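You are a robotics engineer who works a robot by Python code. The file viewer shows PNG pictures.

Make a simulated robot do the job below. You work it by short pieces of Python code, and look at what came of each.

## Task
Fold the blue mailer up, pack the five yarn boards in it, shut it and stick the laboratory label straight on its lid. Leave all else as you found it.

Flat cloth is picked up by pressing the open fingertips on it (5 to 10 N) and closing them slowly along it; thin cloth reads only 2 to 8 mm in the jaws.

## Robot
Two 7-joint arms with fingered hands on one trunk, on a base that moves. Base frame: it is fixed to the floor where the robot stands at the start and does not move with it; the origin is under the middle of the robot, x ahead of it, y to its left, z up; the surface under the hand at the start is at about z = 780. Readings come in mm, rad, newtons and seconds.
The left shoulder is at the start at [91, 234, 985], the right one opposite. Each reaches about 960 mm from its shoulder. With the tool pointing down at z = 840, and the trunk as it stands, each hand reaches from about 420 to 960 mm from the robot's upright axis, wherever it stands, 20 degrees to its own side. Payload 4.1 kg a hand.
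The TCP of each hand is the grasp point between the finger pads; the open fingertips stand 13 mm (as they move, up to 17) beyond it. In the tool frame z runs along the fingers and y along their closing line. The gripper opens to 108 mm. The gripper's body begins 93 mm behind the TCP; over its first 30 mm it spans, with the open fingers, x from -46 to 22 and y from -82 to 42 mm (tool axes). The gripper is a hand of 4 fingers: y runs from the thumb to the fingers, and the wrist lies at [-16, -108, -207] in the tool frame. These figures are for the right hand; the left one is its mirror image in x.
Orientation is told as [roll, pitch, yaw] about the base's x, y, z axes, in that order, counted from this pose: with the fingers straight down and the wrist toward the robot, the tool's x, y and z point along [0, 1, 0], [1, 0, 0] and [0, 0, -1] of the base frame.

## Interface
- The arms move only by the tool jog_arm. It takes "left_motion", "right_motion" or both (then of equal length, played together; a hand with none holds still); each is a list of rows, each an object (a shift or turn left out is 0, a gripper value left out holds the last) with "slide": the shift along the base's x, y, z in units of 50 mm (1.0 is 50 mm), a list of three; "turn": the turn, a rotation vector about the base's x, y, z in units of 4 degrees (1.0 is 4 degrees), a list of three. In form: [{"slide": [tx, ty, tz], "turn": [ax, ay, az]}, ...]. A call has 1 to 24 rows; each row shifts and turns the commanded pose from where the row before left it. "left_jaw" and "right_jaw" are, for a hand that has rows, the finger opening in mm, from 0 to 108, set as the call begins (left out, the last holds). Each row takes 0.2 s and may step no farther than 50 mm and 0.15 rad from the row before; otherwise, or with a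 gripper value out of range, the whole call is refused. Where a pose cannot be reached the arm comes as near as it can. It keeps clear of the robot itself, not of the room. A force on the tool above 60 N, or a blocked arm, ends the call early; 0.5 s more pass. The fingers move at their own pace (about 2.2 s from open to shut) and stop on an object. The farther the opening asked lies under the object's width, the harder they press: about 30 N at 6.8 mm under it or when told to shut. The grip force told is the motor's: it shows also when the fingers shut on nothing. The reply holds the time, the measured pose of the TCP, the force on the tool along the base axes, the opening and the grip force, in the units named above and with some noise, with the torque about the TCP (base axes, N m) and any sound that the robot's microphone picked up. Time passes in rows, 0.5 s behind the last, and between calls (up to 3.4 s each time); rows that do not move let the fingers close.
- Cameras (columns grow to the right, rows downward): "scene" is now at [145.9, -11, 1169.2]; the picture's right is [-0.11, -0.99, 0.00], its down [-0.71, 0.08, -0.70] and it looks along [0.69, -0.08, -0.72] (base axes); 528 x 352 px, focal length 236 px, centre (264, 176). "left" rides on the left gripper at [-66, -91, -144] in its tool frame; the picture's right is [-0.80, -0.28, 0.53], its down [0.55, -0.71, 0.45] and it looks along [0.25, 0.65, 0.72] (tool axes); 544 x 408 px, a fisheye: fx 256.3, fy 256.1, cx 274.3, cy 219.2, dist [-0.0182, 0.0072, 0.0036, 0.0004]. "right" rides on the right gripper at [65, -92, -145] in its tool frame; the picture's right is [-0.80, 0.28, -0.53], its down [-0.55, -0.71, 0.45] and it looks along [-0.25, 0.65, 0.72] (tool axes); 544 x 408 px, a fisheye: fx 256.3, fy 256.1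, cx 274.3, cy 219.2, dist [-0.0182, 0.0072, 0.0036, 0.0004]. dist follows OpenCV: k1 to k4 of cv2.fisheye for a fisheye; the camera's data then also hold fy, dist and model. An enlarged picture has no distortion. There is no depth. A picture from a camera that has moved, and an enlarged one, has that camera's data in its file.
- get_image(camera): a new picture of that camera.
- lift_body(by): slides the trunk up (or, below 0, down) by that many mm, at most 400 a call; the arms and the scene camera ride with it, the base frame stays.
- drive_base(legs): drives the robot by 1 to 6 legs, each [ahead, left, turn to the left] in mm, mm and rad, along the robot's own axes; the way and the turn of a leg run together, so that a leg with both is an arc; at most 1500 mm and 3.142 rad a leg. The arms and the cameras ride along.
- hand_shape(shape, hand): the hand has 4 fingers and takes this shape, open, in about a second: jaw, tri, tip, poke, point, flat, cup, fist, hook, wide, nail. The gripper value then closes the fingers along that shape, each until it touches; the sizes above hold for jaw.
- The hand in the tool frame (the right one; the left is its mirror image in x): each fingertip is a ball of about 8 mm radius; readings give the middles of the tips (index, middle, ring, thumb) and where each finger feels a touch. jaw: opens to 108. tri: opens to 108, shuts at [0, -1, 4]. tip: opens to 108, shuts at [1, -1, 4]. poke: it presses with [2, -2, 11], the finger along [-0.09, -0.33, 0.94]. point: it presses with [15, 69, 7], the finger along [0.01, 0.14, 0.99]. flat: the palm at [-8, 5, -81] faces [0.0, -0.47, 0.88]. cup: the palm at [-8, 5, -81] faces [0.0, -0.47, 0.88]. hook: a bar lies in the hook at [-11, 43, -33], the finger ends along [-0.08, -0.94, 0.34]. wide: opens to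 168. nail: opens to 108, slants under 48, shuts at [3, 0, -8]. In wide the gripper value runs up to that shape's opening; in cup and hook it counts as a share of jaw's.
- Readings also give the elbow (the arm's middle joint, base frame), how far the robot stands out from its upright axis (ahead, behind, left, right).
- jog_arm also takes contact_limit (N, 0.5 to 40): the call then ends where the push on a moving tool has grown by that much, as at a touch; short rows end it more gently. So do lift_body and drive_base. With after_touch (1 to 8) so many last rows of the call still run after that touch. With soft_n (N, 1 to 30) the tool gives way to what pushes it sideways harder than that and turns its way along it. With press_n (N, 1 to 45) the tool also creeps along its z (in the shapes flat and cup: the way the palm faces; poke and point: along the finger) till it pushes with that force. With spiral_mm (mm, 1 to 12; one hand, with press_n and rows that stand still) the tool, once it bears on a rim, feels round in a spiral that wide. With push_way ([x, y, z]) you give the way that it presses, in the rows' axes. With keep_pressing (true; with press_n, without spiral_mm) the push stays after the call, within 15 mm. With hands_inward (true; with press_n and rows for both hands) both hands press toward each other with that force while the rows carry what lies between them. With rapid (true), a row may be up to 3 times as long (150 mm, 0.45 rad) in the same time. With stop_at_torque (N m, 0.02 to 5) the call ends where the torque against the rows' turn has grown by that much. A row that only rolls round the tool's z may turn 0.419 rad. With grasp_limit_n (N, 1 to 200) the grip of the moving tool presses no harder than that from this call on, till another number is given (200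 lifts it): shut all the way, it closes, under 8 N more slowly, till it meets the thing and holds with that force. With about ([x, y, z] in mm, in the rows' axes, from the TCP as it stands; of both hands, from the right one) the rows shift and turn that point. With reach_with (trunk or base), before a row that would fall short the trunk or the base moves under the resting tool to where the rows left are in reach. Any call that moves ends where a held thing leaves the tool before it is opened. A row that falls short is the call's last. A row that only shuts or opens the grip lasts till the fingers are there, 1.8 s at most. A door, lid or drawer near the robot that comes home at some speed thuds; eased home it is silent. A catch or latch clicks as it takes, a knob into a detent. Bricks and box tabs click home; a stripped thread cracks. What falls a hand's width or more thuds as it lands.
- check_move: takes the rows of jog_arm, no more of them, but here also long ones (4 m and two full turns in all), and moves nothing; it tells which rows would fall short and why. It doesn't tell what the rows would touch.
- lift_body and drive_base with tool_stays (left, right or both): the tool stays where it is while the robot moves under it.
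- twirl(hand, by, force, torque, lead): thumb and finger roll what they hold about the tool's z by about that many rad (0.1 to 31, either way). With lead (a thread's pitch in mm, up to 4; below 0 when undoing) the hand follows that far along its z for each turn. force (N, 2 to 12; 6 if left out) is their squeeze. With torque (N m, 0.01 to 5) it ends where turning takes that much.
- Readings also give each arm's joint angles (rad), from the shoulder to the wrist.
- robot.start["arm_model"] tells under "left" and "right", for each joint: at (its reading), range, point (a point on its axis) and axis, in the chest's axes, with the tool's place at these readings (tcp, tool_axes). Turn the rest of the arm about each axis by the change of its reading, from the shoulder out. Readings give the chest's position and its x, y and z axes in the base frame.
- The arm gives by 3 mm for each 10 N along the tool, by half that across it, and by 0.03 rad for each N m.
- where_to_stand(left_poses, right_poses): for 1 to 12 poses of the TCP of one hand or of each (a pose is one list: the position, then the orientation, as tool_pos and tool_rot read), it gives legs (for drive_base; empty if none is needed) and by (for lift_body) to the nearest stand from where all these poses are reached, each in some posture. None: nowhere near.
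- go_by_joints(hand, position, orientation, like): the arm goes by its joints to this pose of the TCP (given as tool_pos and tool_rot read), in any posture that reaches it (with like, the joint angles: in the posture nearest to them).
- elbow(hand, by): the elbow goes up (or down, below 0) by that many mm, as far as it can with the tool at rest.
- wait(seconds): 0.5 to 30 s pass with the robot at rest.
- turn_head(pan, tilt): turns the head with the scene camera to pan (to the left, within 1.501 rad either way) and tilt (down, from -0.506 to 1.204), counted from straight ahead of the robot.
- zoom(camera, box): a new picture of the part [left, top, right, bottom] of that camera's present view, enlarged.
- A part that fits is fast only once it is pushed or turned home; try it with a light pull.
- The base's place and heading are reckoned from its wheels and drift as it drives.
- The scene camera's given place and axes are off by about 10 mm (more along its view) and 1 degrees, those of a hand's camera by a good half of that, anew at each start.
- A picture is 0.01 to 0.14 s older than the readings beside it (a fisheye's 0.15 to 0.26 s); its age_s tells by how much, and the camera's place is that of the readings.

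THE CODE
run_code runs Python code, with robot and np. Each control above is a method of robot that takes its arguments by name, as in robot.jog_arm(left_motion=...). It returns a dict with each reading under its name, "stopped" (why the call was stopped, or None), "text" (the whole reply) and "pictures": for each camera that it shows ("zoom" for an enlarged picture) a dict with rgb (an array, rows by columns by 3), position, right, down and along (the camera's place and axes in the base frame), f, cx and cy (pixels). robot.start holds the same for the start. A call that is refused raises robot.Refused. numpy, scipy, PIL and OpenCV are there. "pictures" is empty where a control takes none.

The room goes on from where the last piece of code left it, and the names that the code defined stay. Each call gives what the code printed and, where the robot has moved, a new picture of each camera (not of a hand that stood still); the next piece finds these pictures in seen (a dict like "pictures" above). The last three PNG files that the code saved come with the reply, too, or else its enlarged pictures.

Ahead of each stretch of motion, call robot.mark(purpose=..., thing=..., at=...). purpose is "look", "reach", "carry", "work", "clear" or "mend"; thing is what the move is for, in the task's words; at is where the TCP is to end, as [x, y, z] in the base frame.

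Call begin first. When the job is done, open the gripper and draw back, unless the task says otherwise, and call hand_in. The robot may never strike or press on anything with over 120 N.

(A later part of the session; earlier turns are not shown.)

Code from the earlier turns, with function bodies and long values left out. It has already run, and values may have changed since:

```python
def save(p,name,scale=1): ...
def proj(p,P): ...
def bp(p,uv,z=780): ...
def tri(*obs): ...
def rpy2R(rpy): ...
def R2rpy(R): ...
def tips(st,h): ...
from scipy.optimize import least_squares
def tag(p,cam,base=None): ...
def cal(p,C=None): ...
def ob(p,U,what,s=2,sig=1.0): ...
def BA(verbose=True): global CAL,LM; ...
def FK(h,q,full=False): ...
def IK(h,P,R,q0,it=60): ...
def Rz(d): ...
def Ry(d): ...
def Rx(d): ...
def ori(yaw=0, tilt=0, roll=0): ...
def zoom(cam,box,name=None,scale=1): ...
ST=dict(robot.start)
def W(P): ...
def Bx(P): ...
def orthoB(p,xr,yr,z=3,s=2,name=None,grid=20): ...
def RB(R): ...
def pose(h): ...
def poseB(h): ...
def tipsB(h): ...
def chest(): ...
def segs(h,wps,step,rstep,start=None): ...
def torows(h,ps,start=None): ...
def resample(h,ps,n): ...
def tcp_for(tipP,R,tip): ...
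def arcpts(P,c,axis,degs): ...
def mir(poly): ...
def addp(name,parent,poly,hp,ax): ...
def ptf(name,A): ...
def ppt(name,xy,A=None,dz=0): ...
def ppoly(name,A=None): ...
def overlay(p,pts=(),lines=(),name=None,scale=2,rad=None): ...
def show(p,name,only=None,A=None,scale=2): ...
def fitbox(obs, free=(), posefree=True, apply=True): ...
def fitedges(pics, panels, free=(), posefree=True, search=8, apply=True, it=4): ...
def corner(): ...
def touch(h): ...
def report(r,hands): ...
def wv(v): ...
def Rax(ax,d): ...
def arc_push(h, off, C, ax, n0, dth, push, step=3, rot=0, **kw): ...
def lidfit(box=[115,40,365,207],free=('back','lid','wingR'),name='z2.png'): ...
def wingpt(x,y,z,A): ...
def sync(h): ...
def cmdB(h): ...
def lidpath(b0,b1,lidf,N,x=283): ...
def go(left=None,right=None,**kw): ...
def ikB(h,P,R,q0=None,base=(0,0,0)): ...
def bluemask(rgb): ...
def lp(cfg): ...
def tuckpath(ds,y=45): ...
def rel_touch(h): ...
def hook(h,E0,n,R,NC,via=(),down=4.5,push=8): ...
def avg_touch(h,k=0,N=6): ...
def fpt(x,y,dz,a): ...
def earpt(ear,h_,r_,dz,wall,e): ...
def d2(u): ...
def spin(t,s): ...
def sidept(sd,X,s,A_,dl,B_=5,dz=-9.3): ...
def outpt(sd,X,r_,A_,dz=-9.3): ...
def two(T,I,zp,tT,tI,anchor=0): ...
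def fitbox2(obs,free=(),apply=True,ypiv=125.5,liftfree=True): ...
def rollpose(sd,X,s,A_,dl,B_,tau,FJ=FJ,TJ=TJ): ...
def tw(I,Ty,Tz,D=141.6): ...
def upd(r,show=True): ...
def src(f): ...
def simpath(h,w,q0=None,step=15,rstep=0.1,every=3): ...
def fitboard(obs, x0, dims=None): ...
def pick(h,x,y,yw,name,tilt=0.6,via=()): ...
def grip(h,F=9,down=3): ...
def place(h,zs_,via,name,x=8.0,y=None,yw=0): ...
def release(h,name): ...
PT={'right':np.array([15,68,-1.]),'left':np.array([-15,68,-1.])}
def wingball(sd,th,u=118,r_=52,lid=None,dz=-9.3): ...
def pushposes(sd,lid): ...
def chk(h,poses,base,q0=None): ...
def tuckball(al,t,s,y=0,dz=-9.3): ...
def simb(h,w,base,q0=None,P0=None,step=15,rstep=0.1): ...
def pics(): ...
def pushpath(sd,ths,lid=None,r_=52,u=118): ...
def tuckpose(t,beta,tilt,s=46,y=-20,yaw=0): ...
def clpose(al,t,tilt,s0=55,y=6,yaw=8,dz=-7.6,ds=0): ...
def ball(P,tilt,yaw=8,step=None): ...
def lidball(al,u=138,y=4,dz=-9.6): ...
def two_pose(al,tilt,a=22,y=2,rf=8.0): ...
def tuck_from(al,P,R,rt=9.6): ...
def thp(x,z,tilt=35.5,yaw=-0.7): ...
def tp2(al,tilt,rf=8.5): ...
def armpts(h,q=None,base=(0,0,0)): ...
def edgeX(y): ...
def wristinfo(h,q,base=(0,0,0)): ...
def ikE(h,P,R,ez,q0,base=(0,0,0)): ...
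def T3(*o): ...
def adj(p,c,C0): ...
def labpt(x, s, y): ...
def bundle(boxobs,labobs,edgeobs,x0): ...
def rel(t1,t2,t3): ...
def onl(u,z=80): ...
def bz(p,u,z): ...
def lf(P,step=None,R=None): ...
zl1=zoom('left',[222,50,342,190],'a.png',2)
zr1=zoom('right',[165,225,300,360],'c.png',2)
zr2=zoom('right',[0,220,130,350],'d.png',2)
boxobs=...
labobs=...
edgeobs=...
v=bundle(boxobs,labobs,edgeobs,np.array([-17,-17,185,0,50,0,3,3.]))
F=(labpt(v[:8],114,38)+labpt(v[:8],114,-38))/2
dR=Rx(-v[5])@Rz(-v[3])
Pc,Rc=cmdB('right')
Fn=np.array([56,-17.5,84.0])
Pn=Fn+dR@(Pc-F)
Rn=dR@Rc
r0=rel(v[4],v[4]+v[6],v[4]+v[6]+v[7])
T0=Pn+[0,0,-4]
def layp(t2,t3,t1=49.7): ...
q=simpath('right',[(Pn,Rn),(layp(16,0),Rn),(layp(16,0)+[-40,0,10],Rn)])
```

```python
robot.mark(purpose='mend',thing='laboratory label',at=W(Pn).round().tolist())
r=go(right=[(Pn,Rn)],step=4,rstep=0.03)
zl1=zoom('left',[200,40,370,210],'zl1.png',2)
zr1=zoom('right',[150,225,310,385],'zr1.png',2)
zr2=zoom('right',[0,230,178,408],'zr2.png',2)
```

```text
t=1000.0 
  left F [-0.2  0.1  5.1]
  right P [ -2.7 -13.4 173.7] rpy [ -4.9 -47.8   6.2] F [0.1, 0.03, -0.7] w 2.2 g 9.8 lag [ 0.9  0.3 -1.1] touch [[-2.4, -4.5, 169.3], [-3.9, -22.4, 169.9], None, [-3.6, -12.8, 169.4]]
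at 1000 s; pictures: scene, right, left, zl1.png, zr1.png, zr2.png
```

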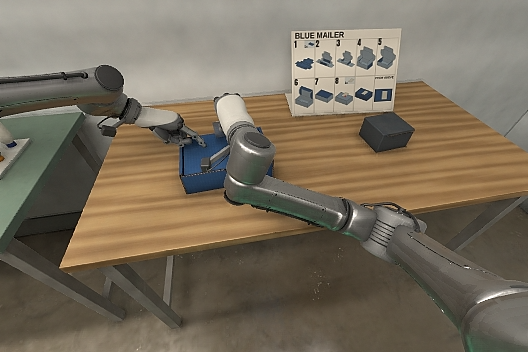

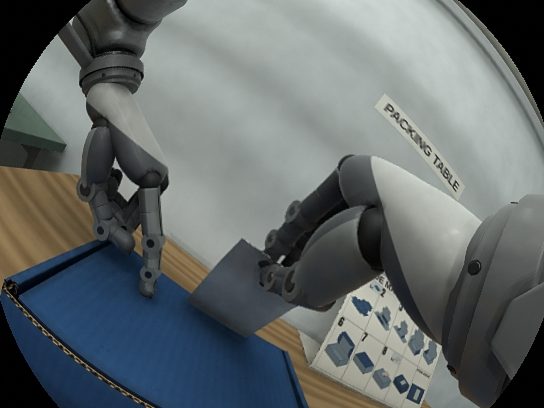

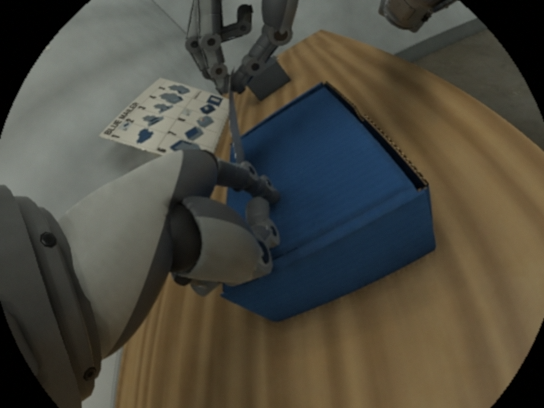

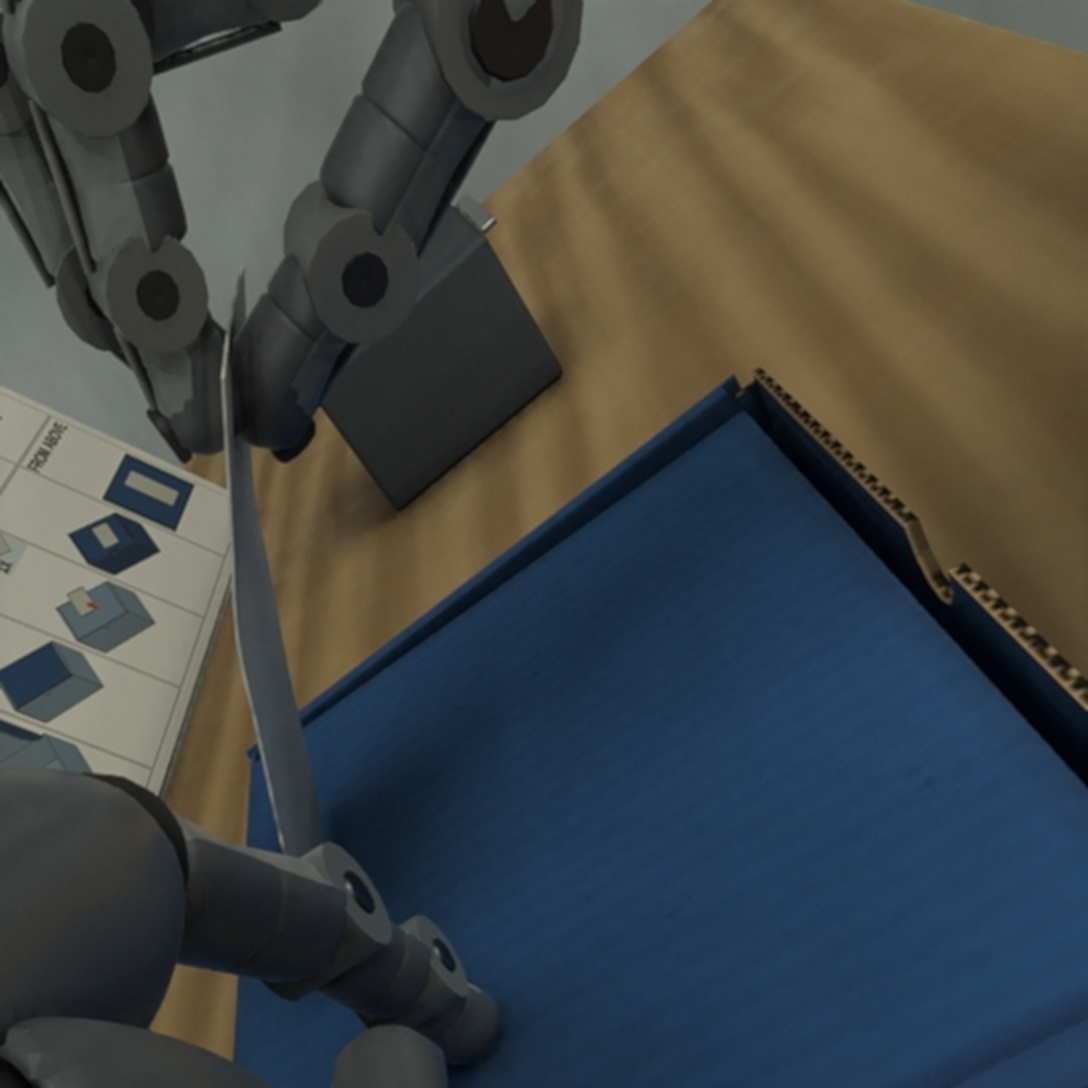

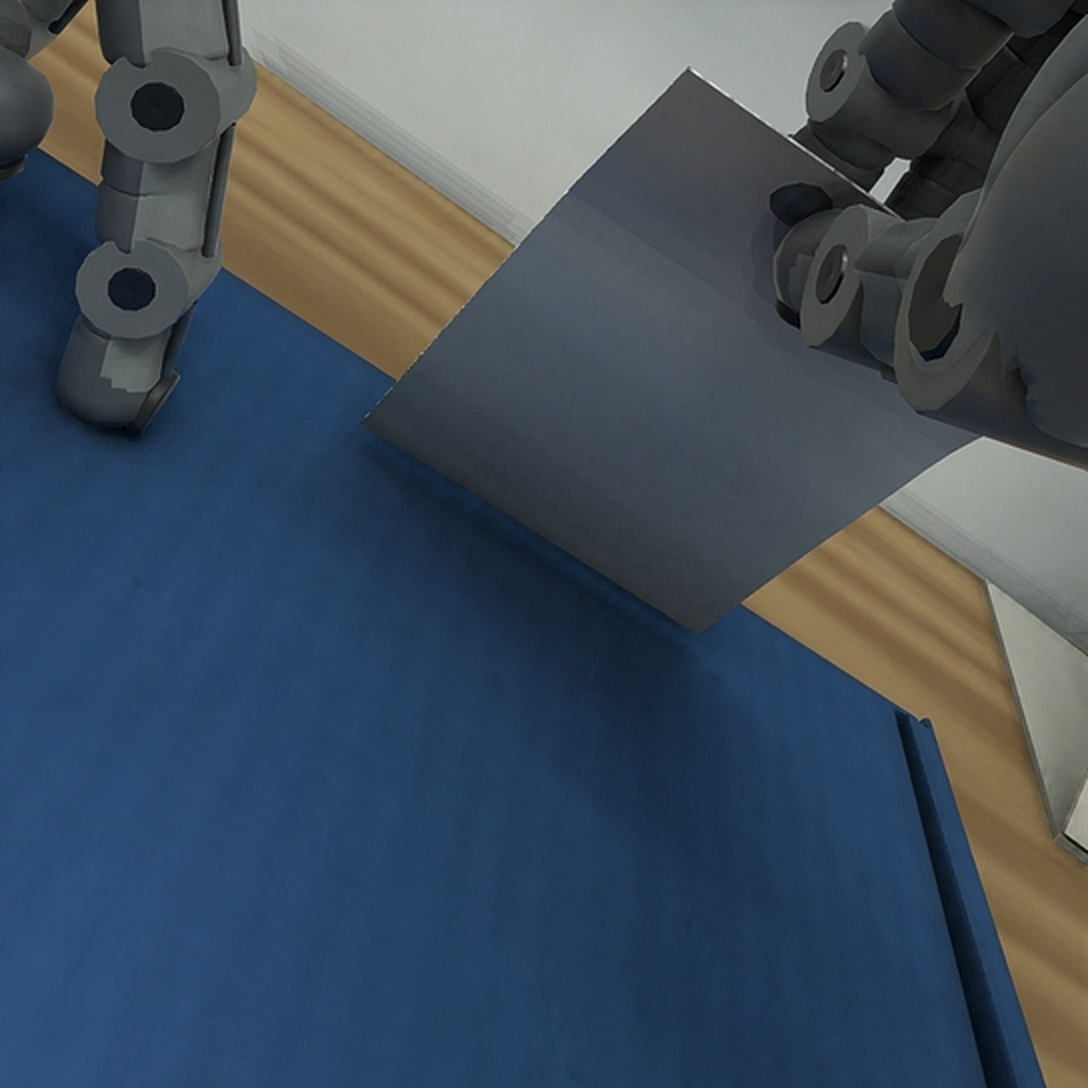

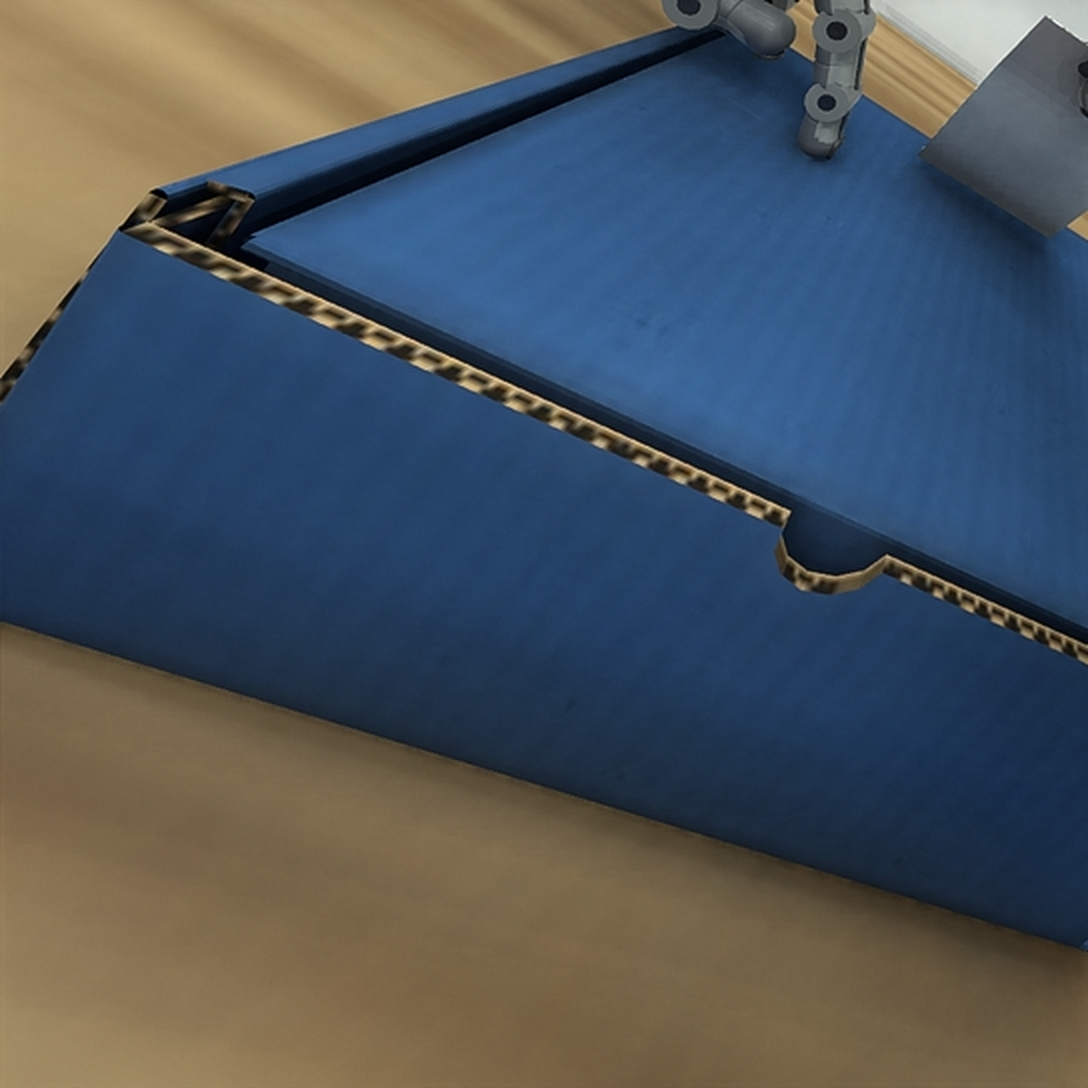

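```python
boxobs=[(zl1,(742,412),'fr'),(zl1,(757,370),'wr'),(zr1,(893,710),'br'),(zr2,(243,243),'fl'),(zr2,(120,231),'wl'),(zr2,(779,526),'nl'),(zr2,(880,569),'nr')]
labobs=[(zl1,(222,377),(0,38)),(zl1,(245,270),(0,-38)),(zl1,(319,812),(114,-38)),(zr1,(688,68),(0,38)),(zr1,(362,423),(114,38)),(zr1,(698,633),(114,-38))]
edgeobs=[(zl1,(237,640),(38,38),(76,38)),(zl1,(282,850),(76,38),(114,38)),(zr1,(893,216),(0,38),(0,-38)),(zr1,(982,438),(0,-38),(38,-38))]
v=bundle(boxobs,labobs,edgeobs,np.array([-10,-17,180,0,50,0,8,3.]))
print(tipsB('left')); print(touch('left')); print(PT['left'])
for u in [(362,423),(698,633),(893,710),(745,604),(397,378),(222,266),(37,147)]: print(u,bz(zr1,u,80.4),bz(zr1,u,83))
z=zoom('right',[125,260,175,310],'z.png',2)
```

```text
label [-10.5, -18.3, 178.6, -0.5, 48.8, 0.0, 9.2, 2.2] camL [-2.8, -0.6, -1.4, -0.1, -0.8, 0.6] camR [-1.9, -6.4, 2.1, 0.2, -0.8, 1.2] [ 75.8 -88.7 114.7] rms 0.35
[0.3, 0.0, 0.3, -0.0, -0.3, -0.4, -0.2, -0.4, 0.2, 0.4, 0.5, -0.1, -0.1, 0.2, 0.5, -0.2, -0.6, 0.4, -0.2, -0.3, -0.3, -0.3, -0.2, -0.7, 0.3, 0.8, -0.0, 0.0, -0.2, 0.2]
NL [-10.2  19.7 178.6]
NR [-10.9 -56.3 178.6]
FL [53.9 19.2 84.9]
FR [ 53.3 -56.8  84.8]
[[ 20.   57.9  85. ]
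 [ 37.2 142.  133.4]
 [ 52.4 149.  140.5]
 [ 19.4  95.1 107.8]]
[[19.2, 56.4, 80.6], None, None, None]
[-15.   66.8   0.5]
(362, 423) [50.  20.1 80.4] [44.8 20.7 83. ]
(698, 633) [ 49.9 -55.7  80.4] [ 44.7 -53.3  83. ]
(893, 710) [  66.2 -108.6   80.4] [  60.6 -105.1   83. ]
(745, 604) [ 70.9 -69.4  80.4] [ 65.2 -66.7  83. ]
(397, 378) [72.7 17.2 80.4] [66.9 18.  83. ]
(222, 266) [72.9 56.9 80.4] [67.1 56.7 83. ]
(37, 147) [73.3 96.3 80.4] [67.5 95.2 83. ]
at 1000 s; pictures: z.png
```

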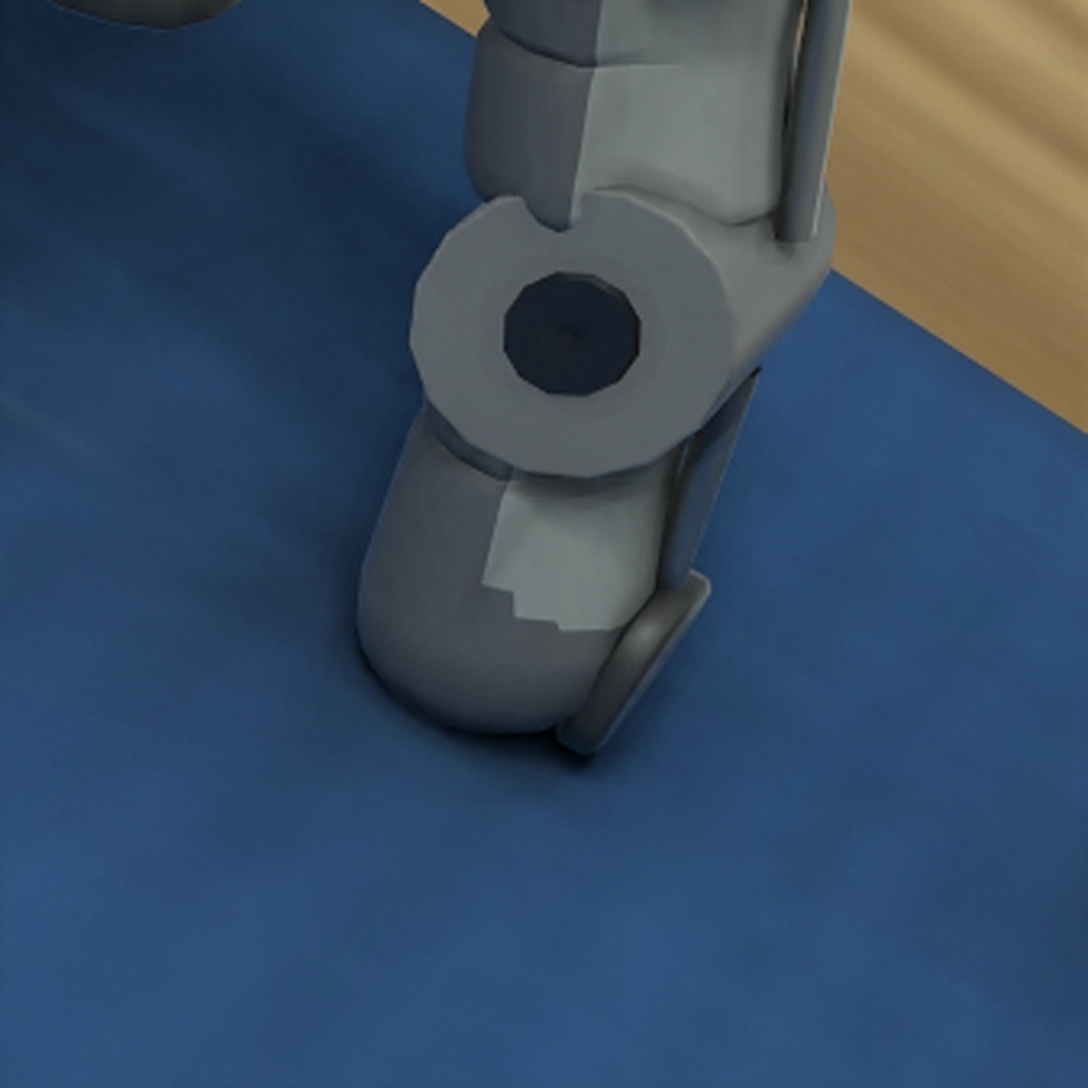

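```python
r0=rel(48.8,58,60.2); T0=Pn+[2.0,0.8,-5.6]
def layp(t2,t3,t1=48.8):
    d=rel(t1,t2,t3)-r0; return T0+d+[0,-0.019*d[0],0]
path=[T0]+[layp(*a) for a in [(54,55),(47,47),(40,36),(32,24),(24,12),(16,0.5)]]
print(np.round(path,1))
robot.mark(purpose='carry',thing='laboratory label',at=W(path[-1]).round().tolist())
r=go(right=[(path[0],Rn,3)]+[(p,Rn,5) for p in path[1:]],step=5)
zl1=zoom('left',[200,60,370,230],'zl1.png',2)
zr1=zoom('right',[130,190,310,370],'zr1.png',2)
```

```text
[[  0.2 -12.3 167. ]
 [ -4.9 -12.2 163.7]
 [-12.6 -12.  157.4]
 [-20.6 -11.9 148.6]
 [-27.7 -11.7 137.4]
 [-32.6 -11.6 125.2]
 [-35.3 -11.6 112.7]]
t=1004.1 
  left F [ 0.4 -0.8  4.4]
  right P [-36.3 -12.4 114. ] rpy [ -4.8 -48.    6.1] F [1.44, 0.43, 0.2] w 0.1 g 9.9 lag [ 1.   0.8 -1.3] touch [[-37.3, -3.7, 109.2], [-36.2, -21.6, 109.4], None, [-37.0, -12.0, 109.0]]
at 1004 s; pictures: scene, right, zl1.png, zr1.png
```

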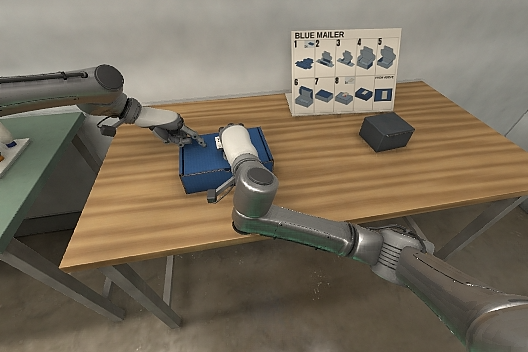

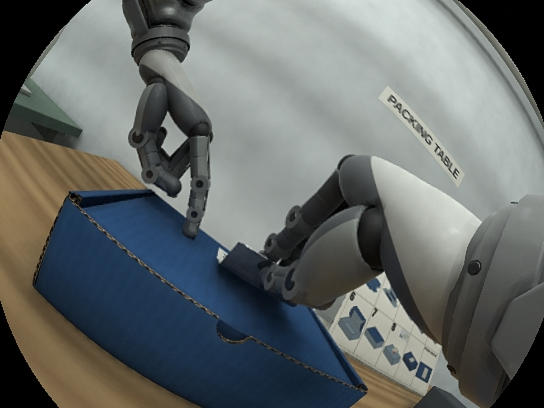

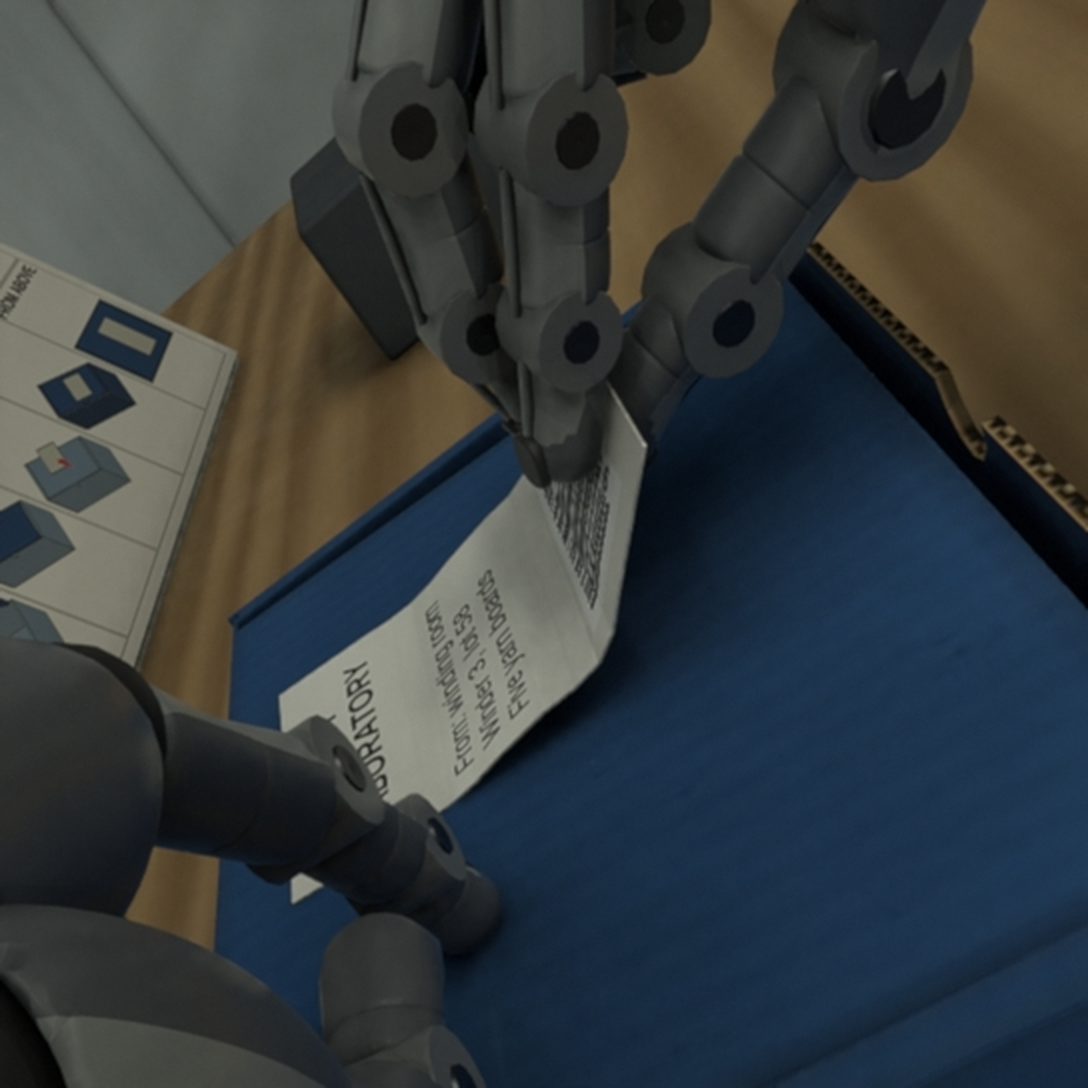

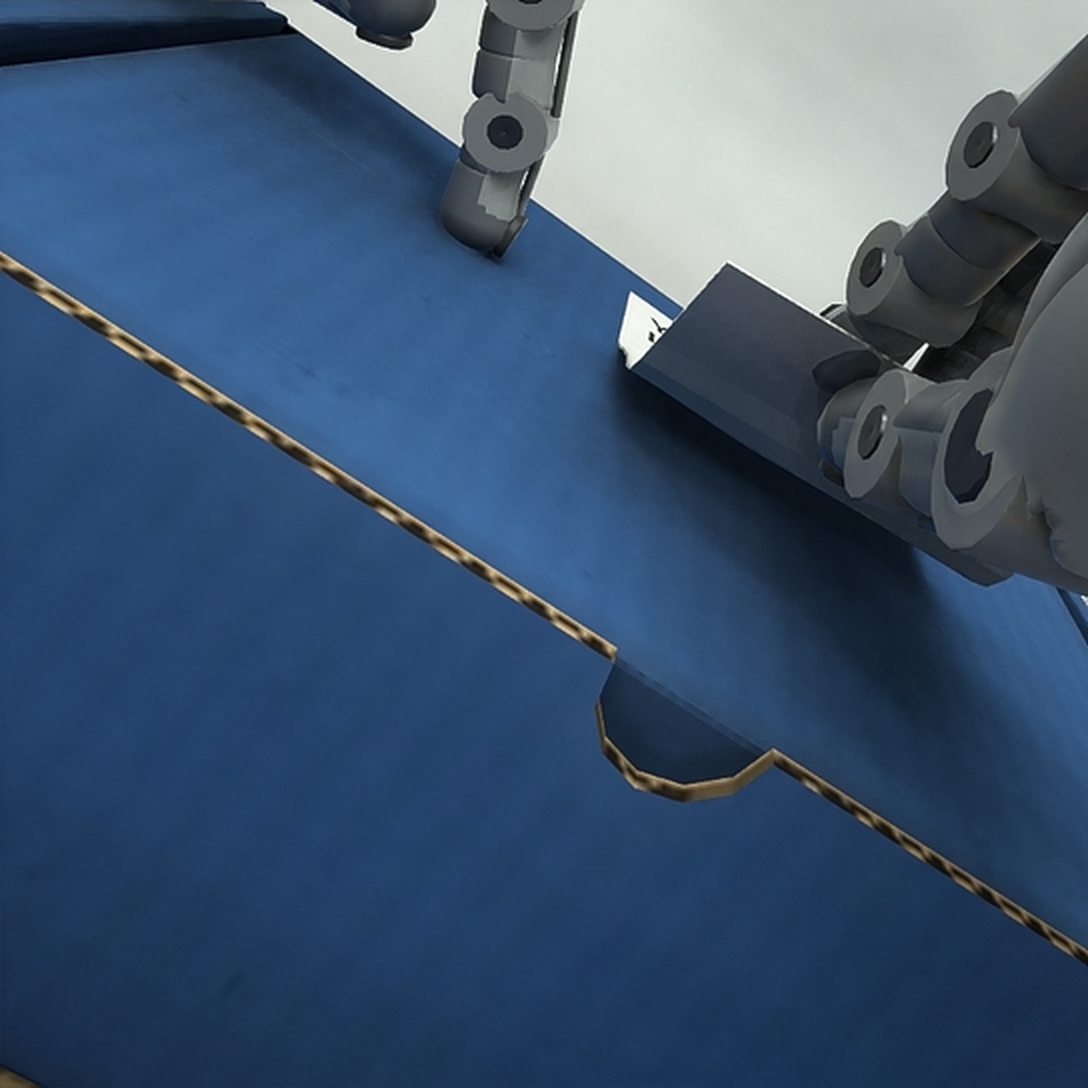

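```python
for nm,u,z_ in [('FR',(279,695),80),('FL',(292,903),80),('br',(234,626),80.4),('be1',(229,735),80.4),('be2',(215,947),80.4),('fr',(791,283),76),('fe',(1085,598),76),('re',(515,437),78),('hingeR',(410,603),79.5),('L edge',(443,808),79.5),('Ledge2',(322,886),80)]:
    print(nm,bz(zl1,u,z_))
orthoB(zl1,(-100,100),(-130,60),z=79.5,s=5,name='o.png',grid=20);
```

```text
FR [ 64.  -73.5  80. ]
FL [60.8 13.2 80. ]
br [  80.2 -130.1   80.4]
be1 [ 80.2 -71.3  80.4]
be2 [81.5 11.1 80.4]
fr [-84.4 -95.2  76. ]
fe [-82.8  59.4  76. ]
re [ -13.7 -118.9   78. ]
hingeR [ 23.3 -71.7  79.5]
L edge [23.3 14.6 79.5]
Ledge2 [53.  14.2 80. ]
at 1004 s; pictures: o.png
```

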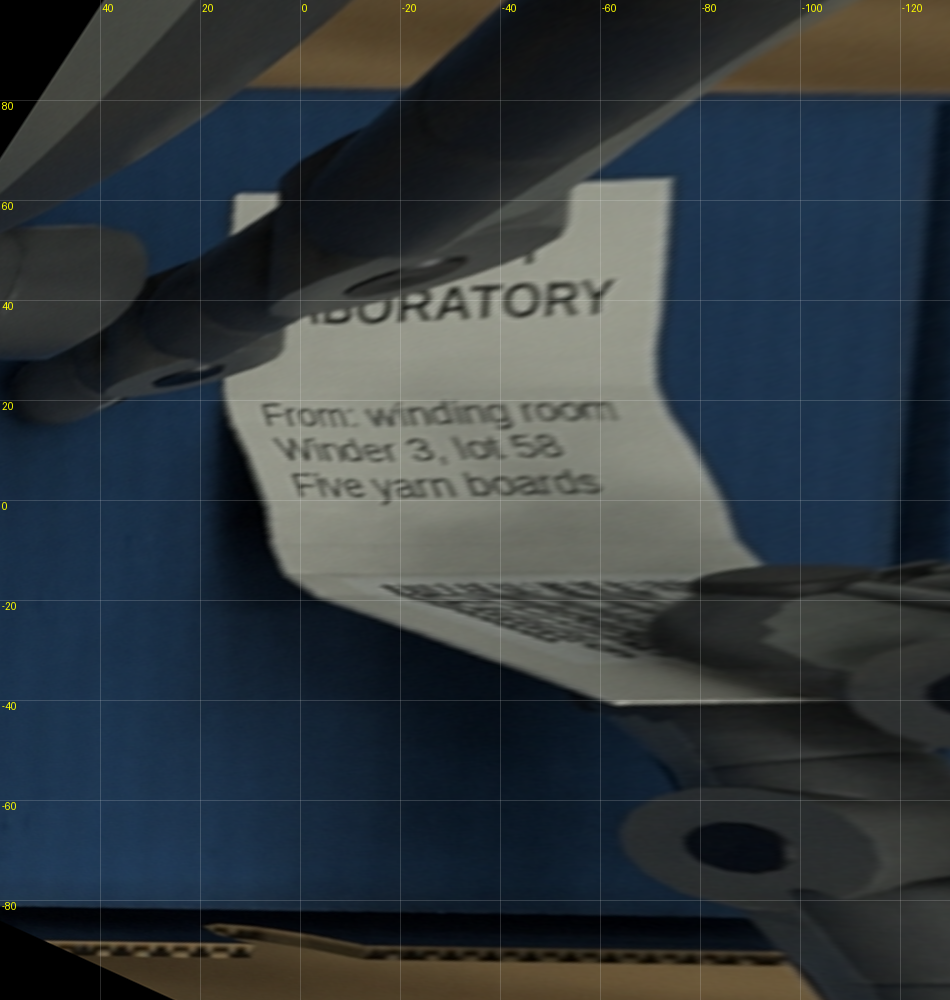

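```python
zl2=zoom('left',[300,90,470,260],'zl2.png',2)
zl3=zoom('left',[215,140,295,220],'zl3.png',2)
zr2=zoom('right',[20,160,200,340],'zr2.png',2)
```

```text
at 1004 s; pictures: zl2.png, zl3.png, zr2.png
```

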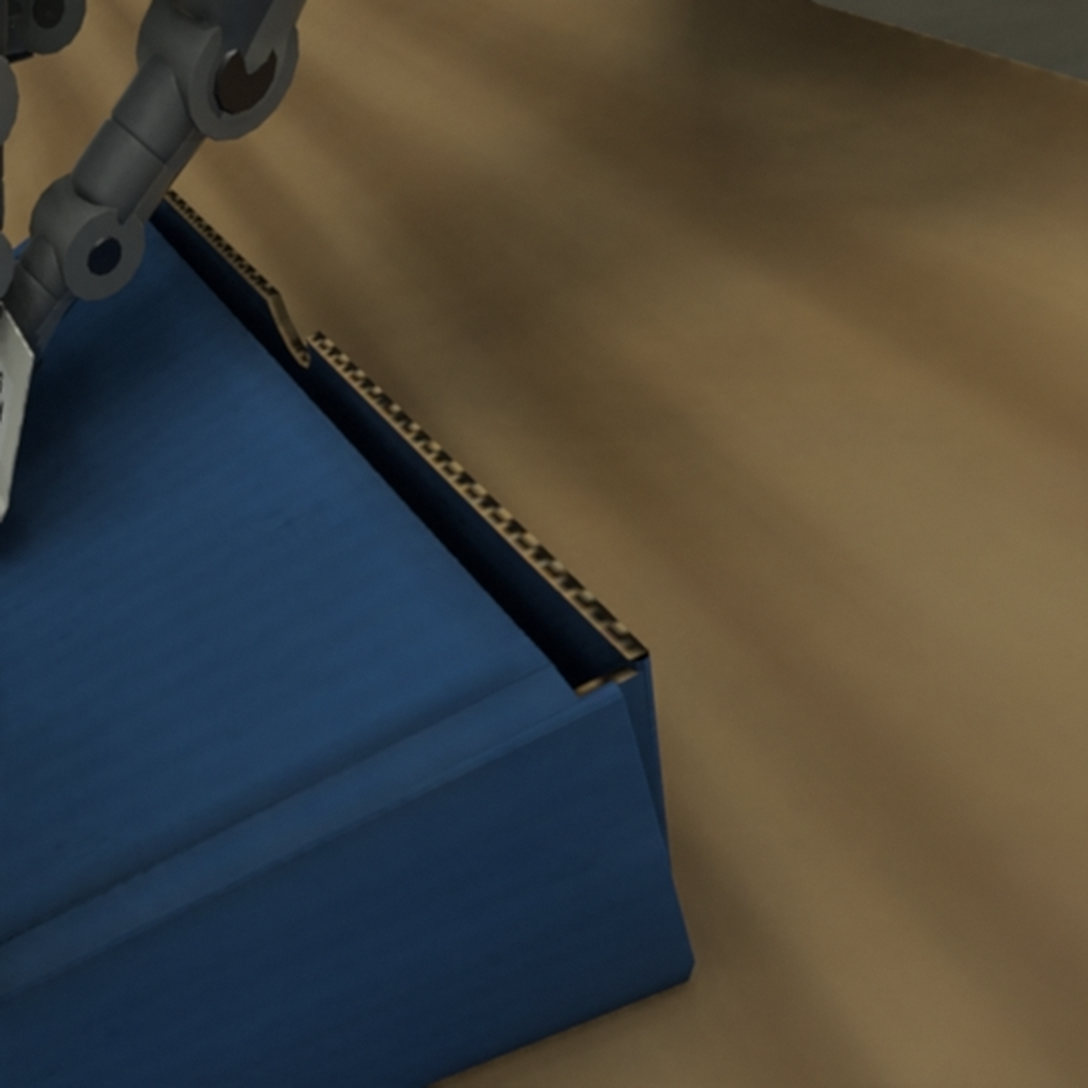

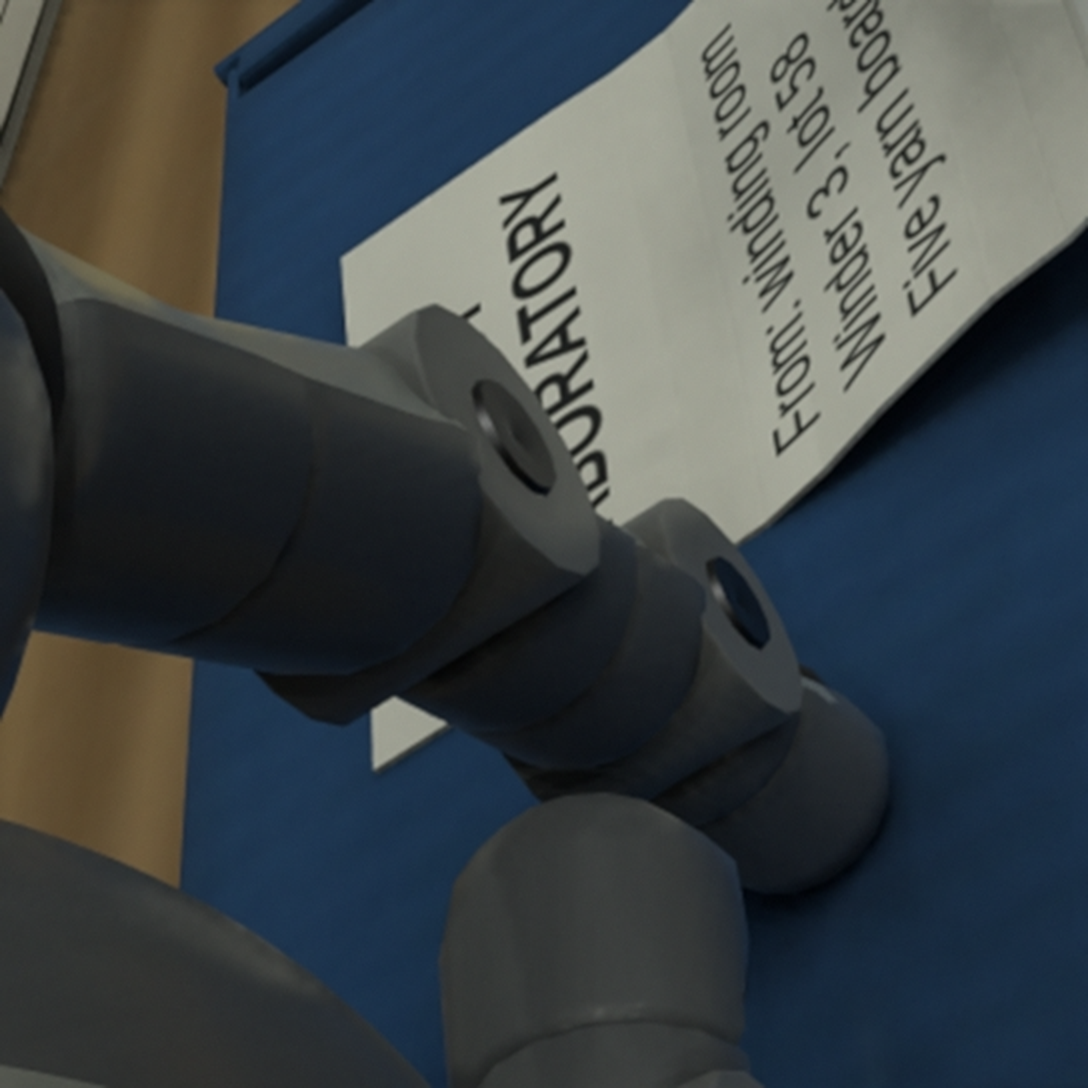

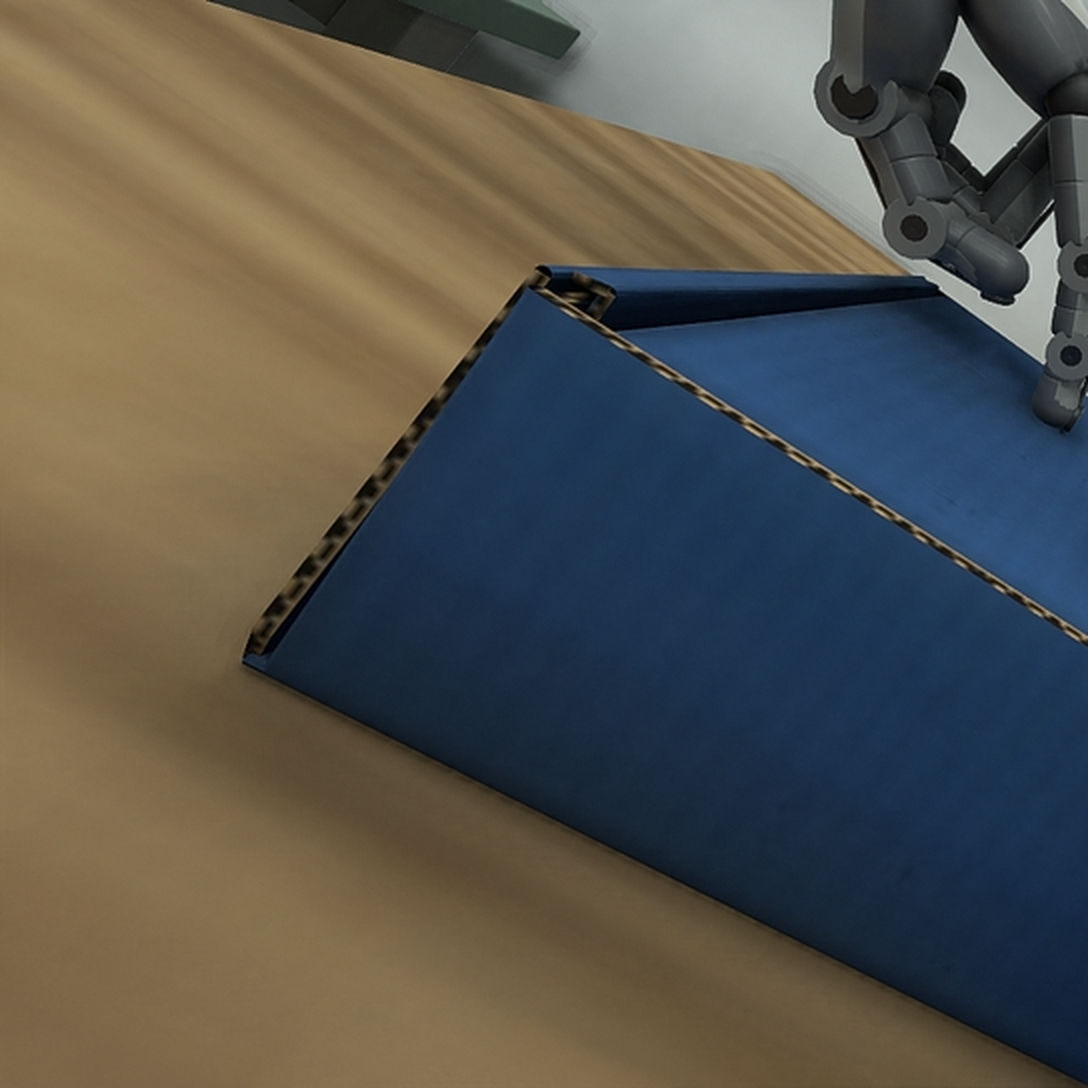

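```python
def bundle2(boxobs,boxlines,labobs,edgeobs,x0):
    cp={id(o[0]):cal(o[0]) for o in boxobs+labobs+edgeobs+boxlines}
    def f(v):
        x=v[:8]; cs={'left':v[8:14],'right':v[14:20]}; zf,xf,wy=v[20:23]; r=[]
        P_={'bl':(81,wy,80.4),'br':(81,-wy,80.4),'fl':(-80.5,wy,zf),'fr':(-80.5,-wy,zf),'wl':(xf,122.3,79),'wr':(xf,-122.3,79),'gl':(-83,122.3,1.5),'gr':(-83,-122.3,1.5),'nl':(xf,11,79),'nr':(xf,-11,79)}
        def e(p,P,U):
            q=adj(cp[id(p)],cs[p['cam']],None); d=np.linalg.norm(W(P)-q['position']); return (proj(q,W(P))-np.array(U)/2)*d/q['f']
        def ln(p,A,B,U):
            q=adj(cp[id(p)],cs[p['cam']],None); A,B=W(A),W(B); n=np.cross(A-q['position'],B-q['position']); n/=np.linalg.norm(n)
            ray=q['along']+q['right']*(U[0]/2-q['cx'])/q['f']+q['down']*(U[1]/2-q['cy'])/q['f']; ray/=np.linalg.norm(ray)
            return n@ray*np.linalg.norm((A+B)/2-q['position'])
        for p,U,k in boxobs: r+=list(e(p,P_[k],U))
        for p,U,a,b in boxlines: r.append(2*ln(p,P_[a],P_[b],U))
        for p,U,sy in labobs: r+=list(2*e(p,labpt(x,*sy),U))
        for p,U,a,b in edgeobs: r.append(2*ln(p,labpt(x,*a),labpt(x,*b),U))
        return np.r_[r,v[8:11]/8,v[11:14]/2,v[14:17]/8,v[17:20]/2,(zf-76)/2,(xf+88.5)/2,(wy-115),(x[6:]-x0[6:])/30]
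    s=least_squares(f,np.r_[x0,np.zeros(12),76,-88,115]); v=s.x
    print('label',np.round(v[:8],1).tolist(),'camL',np.round(v[8:14],1).tolist(),'camR',np.round(v[14:20],1).tolist(),np.round(v[20:],1),'rms',np.sqrt(np.mean(s.fun**2)).round(2))
    print(np.round(s.fun[:2*len(boxobs)+len(boxlines)+2*len(labobs)+len(edgeobs)],1).tolist())
    for nm,sy in (('NL',(0,38)),('NR',(0,-38)),('H2L',(76,38)),('H2R',(76,-38)),('FL',(114,38)),('FR',(114,-38))): print(nm,labpt(v[:8],*sy).round(1))
    return v
boxobs=[(zl2,(650,652),'wl'),(zl2,(322,332),'nl'),(zl2,(276,289),'nr'),(zl3,(232,92),'br'),(zr2,(523,286),'wl'),(zr2,(941,294),'bl'),(zr1,(615,660),'nl'),(zr1,(775,765),'nr')]
boxlines=[(zl3,(180,885),'bl','br'),(zl3,(214,315),'bl','br'),(zl2,(152,225),'fl','fr'),(zl2,(550,662),'fl','fr'),(zl1,(515,437),'br','fr'),(zr1,(683,310),'bl','br'),(zr1,(300,35),'bl','br'),(zr2,(620,331),'bl','fl'),(zl2,(177,192),'wl','wr')]
labobs=[(zl3,(340,257),(114,-38)),(zl3,(374,770),(114,38)),(zl1,(647,445),(0,38)),(zr1,(630,291),(114,38)),(zr1,(727,263),(0,38))]
edgeobs=[(zl3,(445,727),(76,38),(114,38)),(zl3,(740,541),(76,38),(114,38)),(zl3,(560,110),(76,-38),(114,-38)),(zl1,(612,388),(0,38),(0,-38)),(zl1,(622,590),(0,38),(38,38)),(zl1,(520,735),(38,38),(76,38)),(zl1,(480,530),(38,-38),(76,-38)),(zr1,(650,348),(0,38),(38,38)),(zr1,(920,368),(0,38),(0,-38))]
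v=bundle2(boxobs,boxlines,labobs,edgeobs,np.array([-45,-17,120,0,49,0,-33,-16.]))
```

```text
label [-39.5, -17.3, 116.6, 1.0, 49.3, -3.0, -39.5, -11.3] camL [0.1, -0.4, -2.1, 0.1, 0.5, 0.9] camR [1.3, -6.4, 0.7, 0.2, -0.2, 0.7] [ 74.3 -88.8 115.9] rms 0.71
[-0.2, -0.7, -0.6, -0.2, 1.3, 1.2, -0.0, 1.0, -0.4, 0.2, 0.6, 0.2, 0.2, -0.2, 0.4, -0.6, 0.1, -0.7, -0.2, 0.0, 0.4, 1.0, -0.5, 0.0, 0.3, -0.3, -0.3, 0.2, 0.2, -0.4, -0.1, -0.5, 0.3, 1.7, -1.6, 0.1, -0.0, -1.3, -0.8, -1.1, 1.7, 0.2, -0.4, -2.6]
NL [-40.2  20.6 114.6]
NR [-38.9 -55.2 118.6]
H2L [22.1 19.8 79.4]
H2R [ 23.3 -56.1  83.4]
FL [60.1 20.5 80.4]
FR [ 61.3 -55.4  84.4]
at 1004 s; pictures: none, as the robot has not moved
```

```python
Rq2=ori(-84,13,0)
# thumb joint clearance estimate from the right camera
for u in [(912,262),(995,303)]:
    c=cal(zr2); o=Bx(c['position']); P=Bx(bp(c,np.array(u)/2,780+60)) if False else None
    ray=c['along']+c['right']*(u[0]/2-c['cx'])/c['f']+c['down']*(u[1]/2-c['cy'])/c['f']; d=Bx(c['position']+ray)-o
    print(u,[(o+d*(X-o[0])/d[0]).round(0).tolist() for X in (5,20)])
wl_=[lf((24,50,96),step=12),lf((41,-17.5,97),step=25,R=Rq2),lf((41,-17.5,89),step=6,R=Rq2)]
simpath('left',wl_)
robot.mark(purpose='reach',thing='laboratory label',at=W(wl_[-1][0]).round().tolist())
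r=go(left=wl_,step=25)
print(tipsB('left'))
r=go(left=[lf((41,-17.5,80),step=2,R=Rq2)],contact_limit=3)
print(tipsB('left'),touch('left'))
```

```text
(912, 262) [[5.0, 113.0, 96.0], [20.0, 117.0, 93.0]]
(995, 303) [[5.0, 89.0, 100.0], [20.0, 91.0, 98.0]]
[ 32. 117.  87.] [1.13, 0.87, -0.92, 1.48, 1.83, -1.05, -0.67] dmax 0.42 err 0/0 margin 0.95(j6) elbow [-244.  457.  268.] wrist [ 34. 254. 277.]
[49. 49. 82.] [1.05, 0.64, -0.69, 1.36, 1.64, -1.14, -0.66] dmax 0.10 err 0/0 margin 0.87(j6) elbow [-233.  392.  211.] wrist [ 49. 202. 260.]
[49. 49. 74.] [1.04, 0.63, -0.68, 1.36, 1.62, -1.14, -0.67] dmax 0.01 err 0/0 margin 0.87(j6) elbow [-235.  390.  205.] wrist [ 49. 202. 252.]
t=1006.0 
  left P [47.6 50.3 73.6] rpy [  0.1 -13.  -84.2] F [-0.91, 0.25, 0.5] w 0.1 g 0.2 lag [ 1.5 -1.4  0.9] touch None
  right F [0.1 0.6 0.6]
[[ 39.7 -17.3  88.9]
 [ 56.8  71.8 130.9]
 [ 72.   79.2 137.6]
 [ 38.9  23.1 108.8]]
t=1007.5 stopped in row 5 (left hand): the force on the tool changed by as much as was asked; the commanded pose now lies on the row's line, as far along as the tool got
  left P [49.6 50.6 70.7] rpy [  0.1 -13.2 -84.3] F [-0.74, 0.72, 2.9] w 0.1 g 0.1 lag [ 0.1 -0.2 -0.9] touch [[40.8, -17.0, 80.2], None, None, None]
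  right F [-0.5  0.8 -0.4]
[[ 41.5 -17.   86.2]
 [ 58.8  72.2 127.9]
 [ 74.1  79.6 134.6]
 [ 40.8  23.5 105.9]] [[40.8, -17.0, 80.2], None, None, None]
at 1007 s; pictures: scene, left
```

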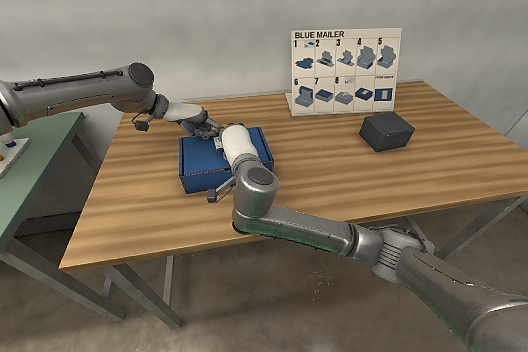

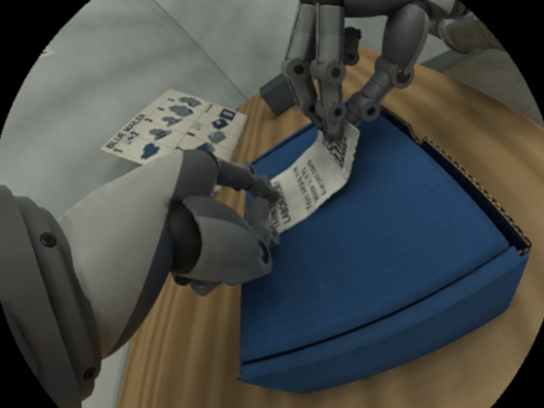

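```python
zl1=zoom('left',[230,95,400,265],'zl1.png',2)
zr1=zoom('right',[170,190,300,320],'zr1.png',2)
pl=pics()[1]
orthoB(pl,(-100,100),(-130,140),z=79.5,s=4,name='o.png',grid=20);
```

```text
at 1007 s; pictures: zl1.png, zr1.png, o.png
```

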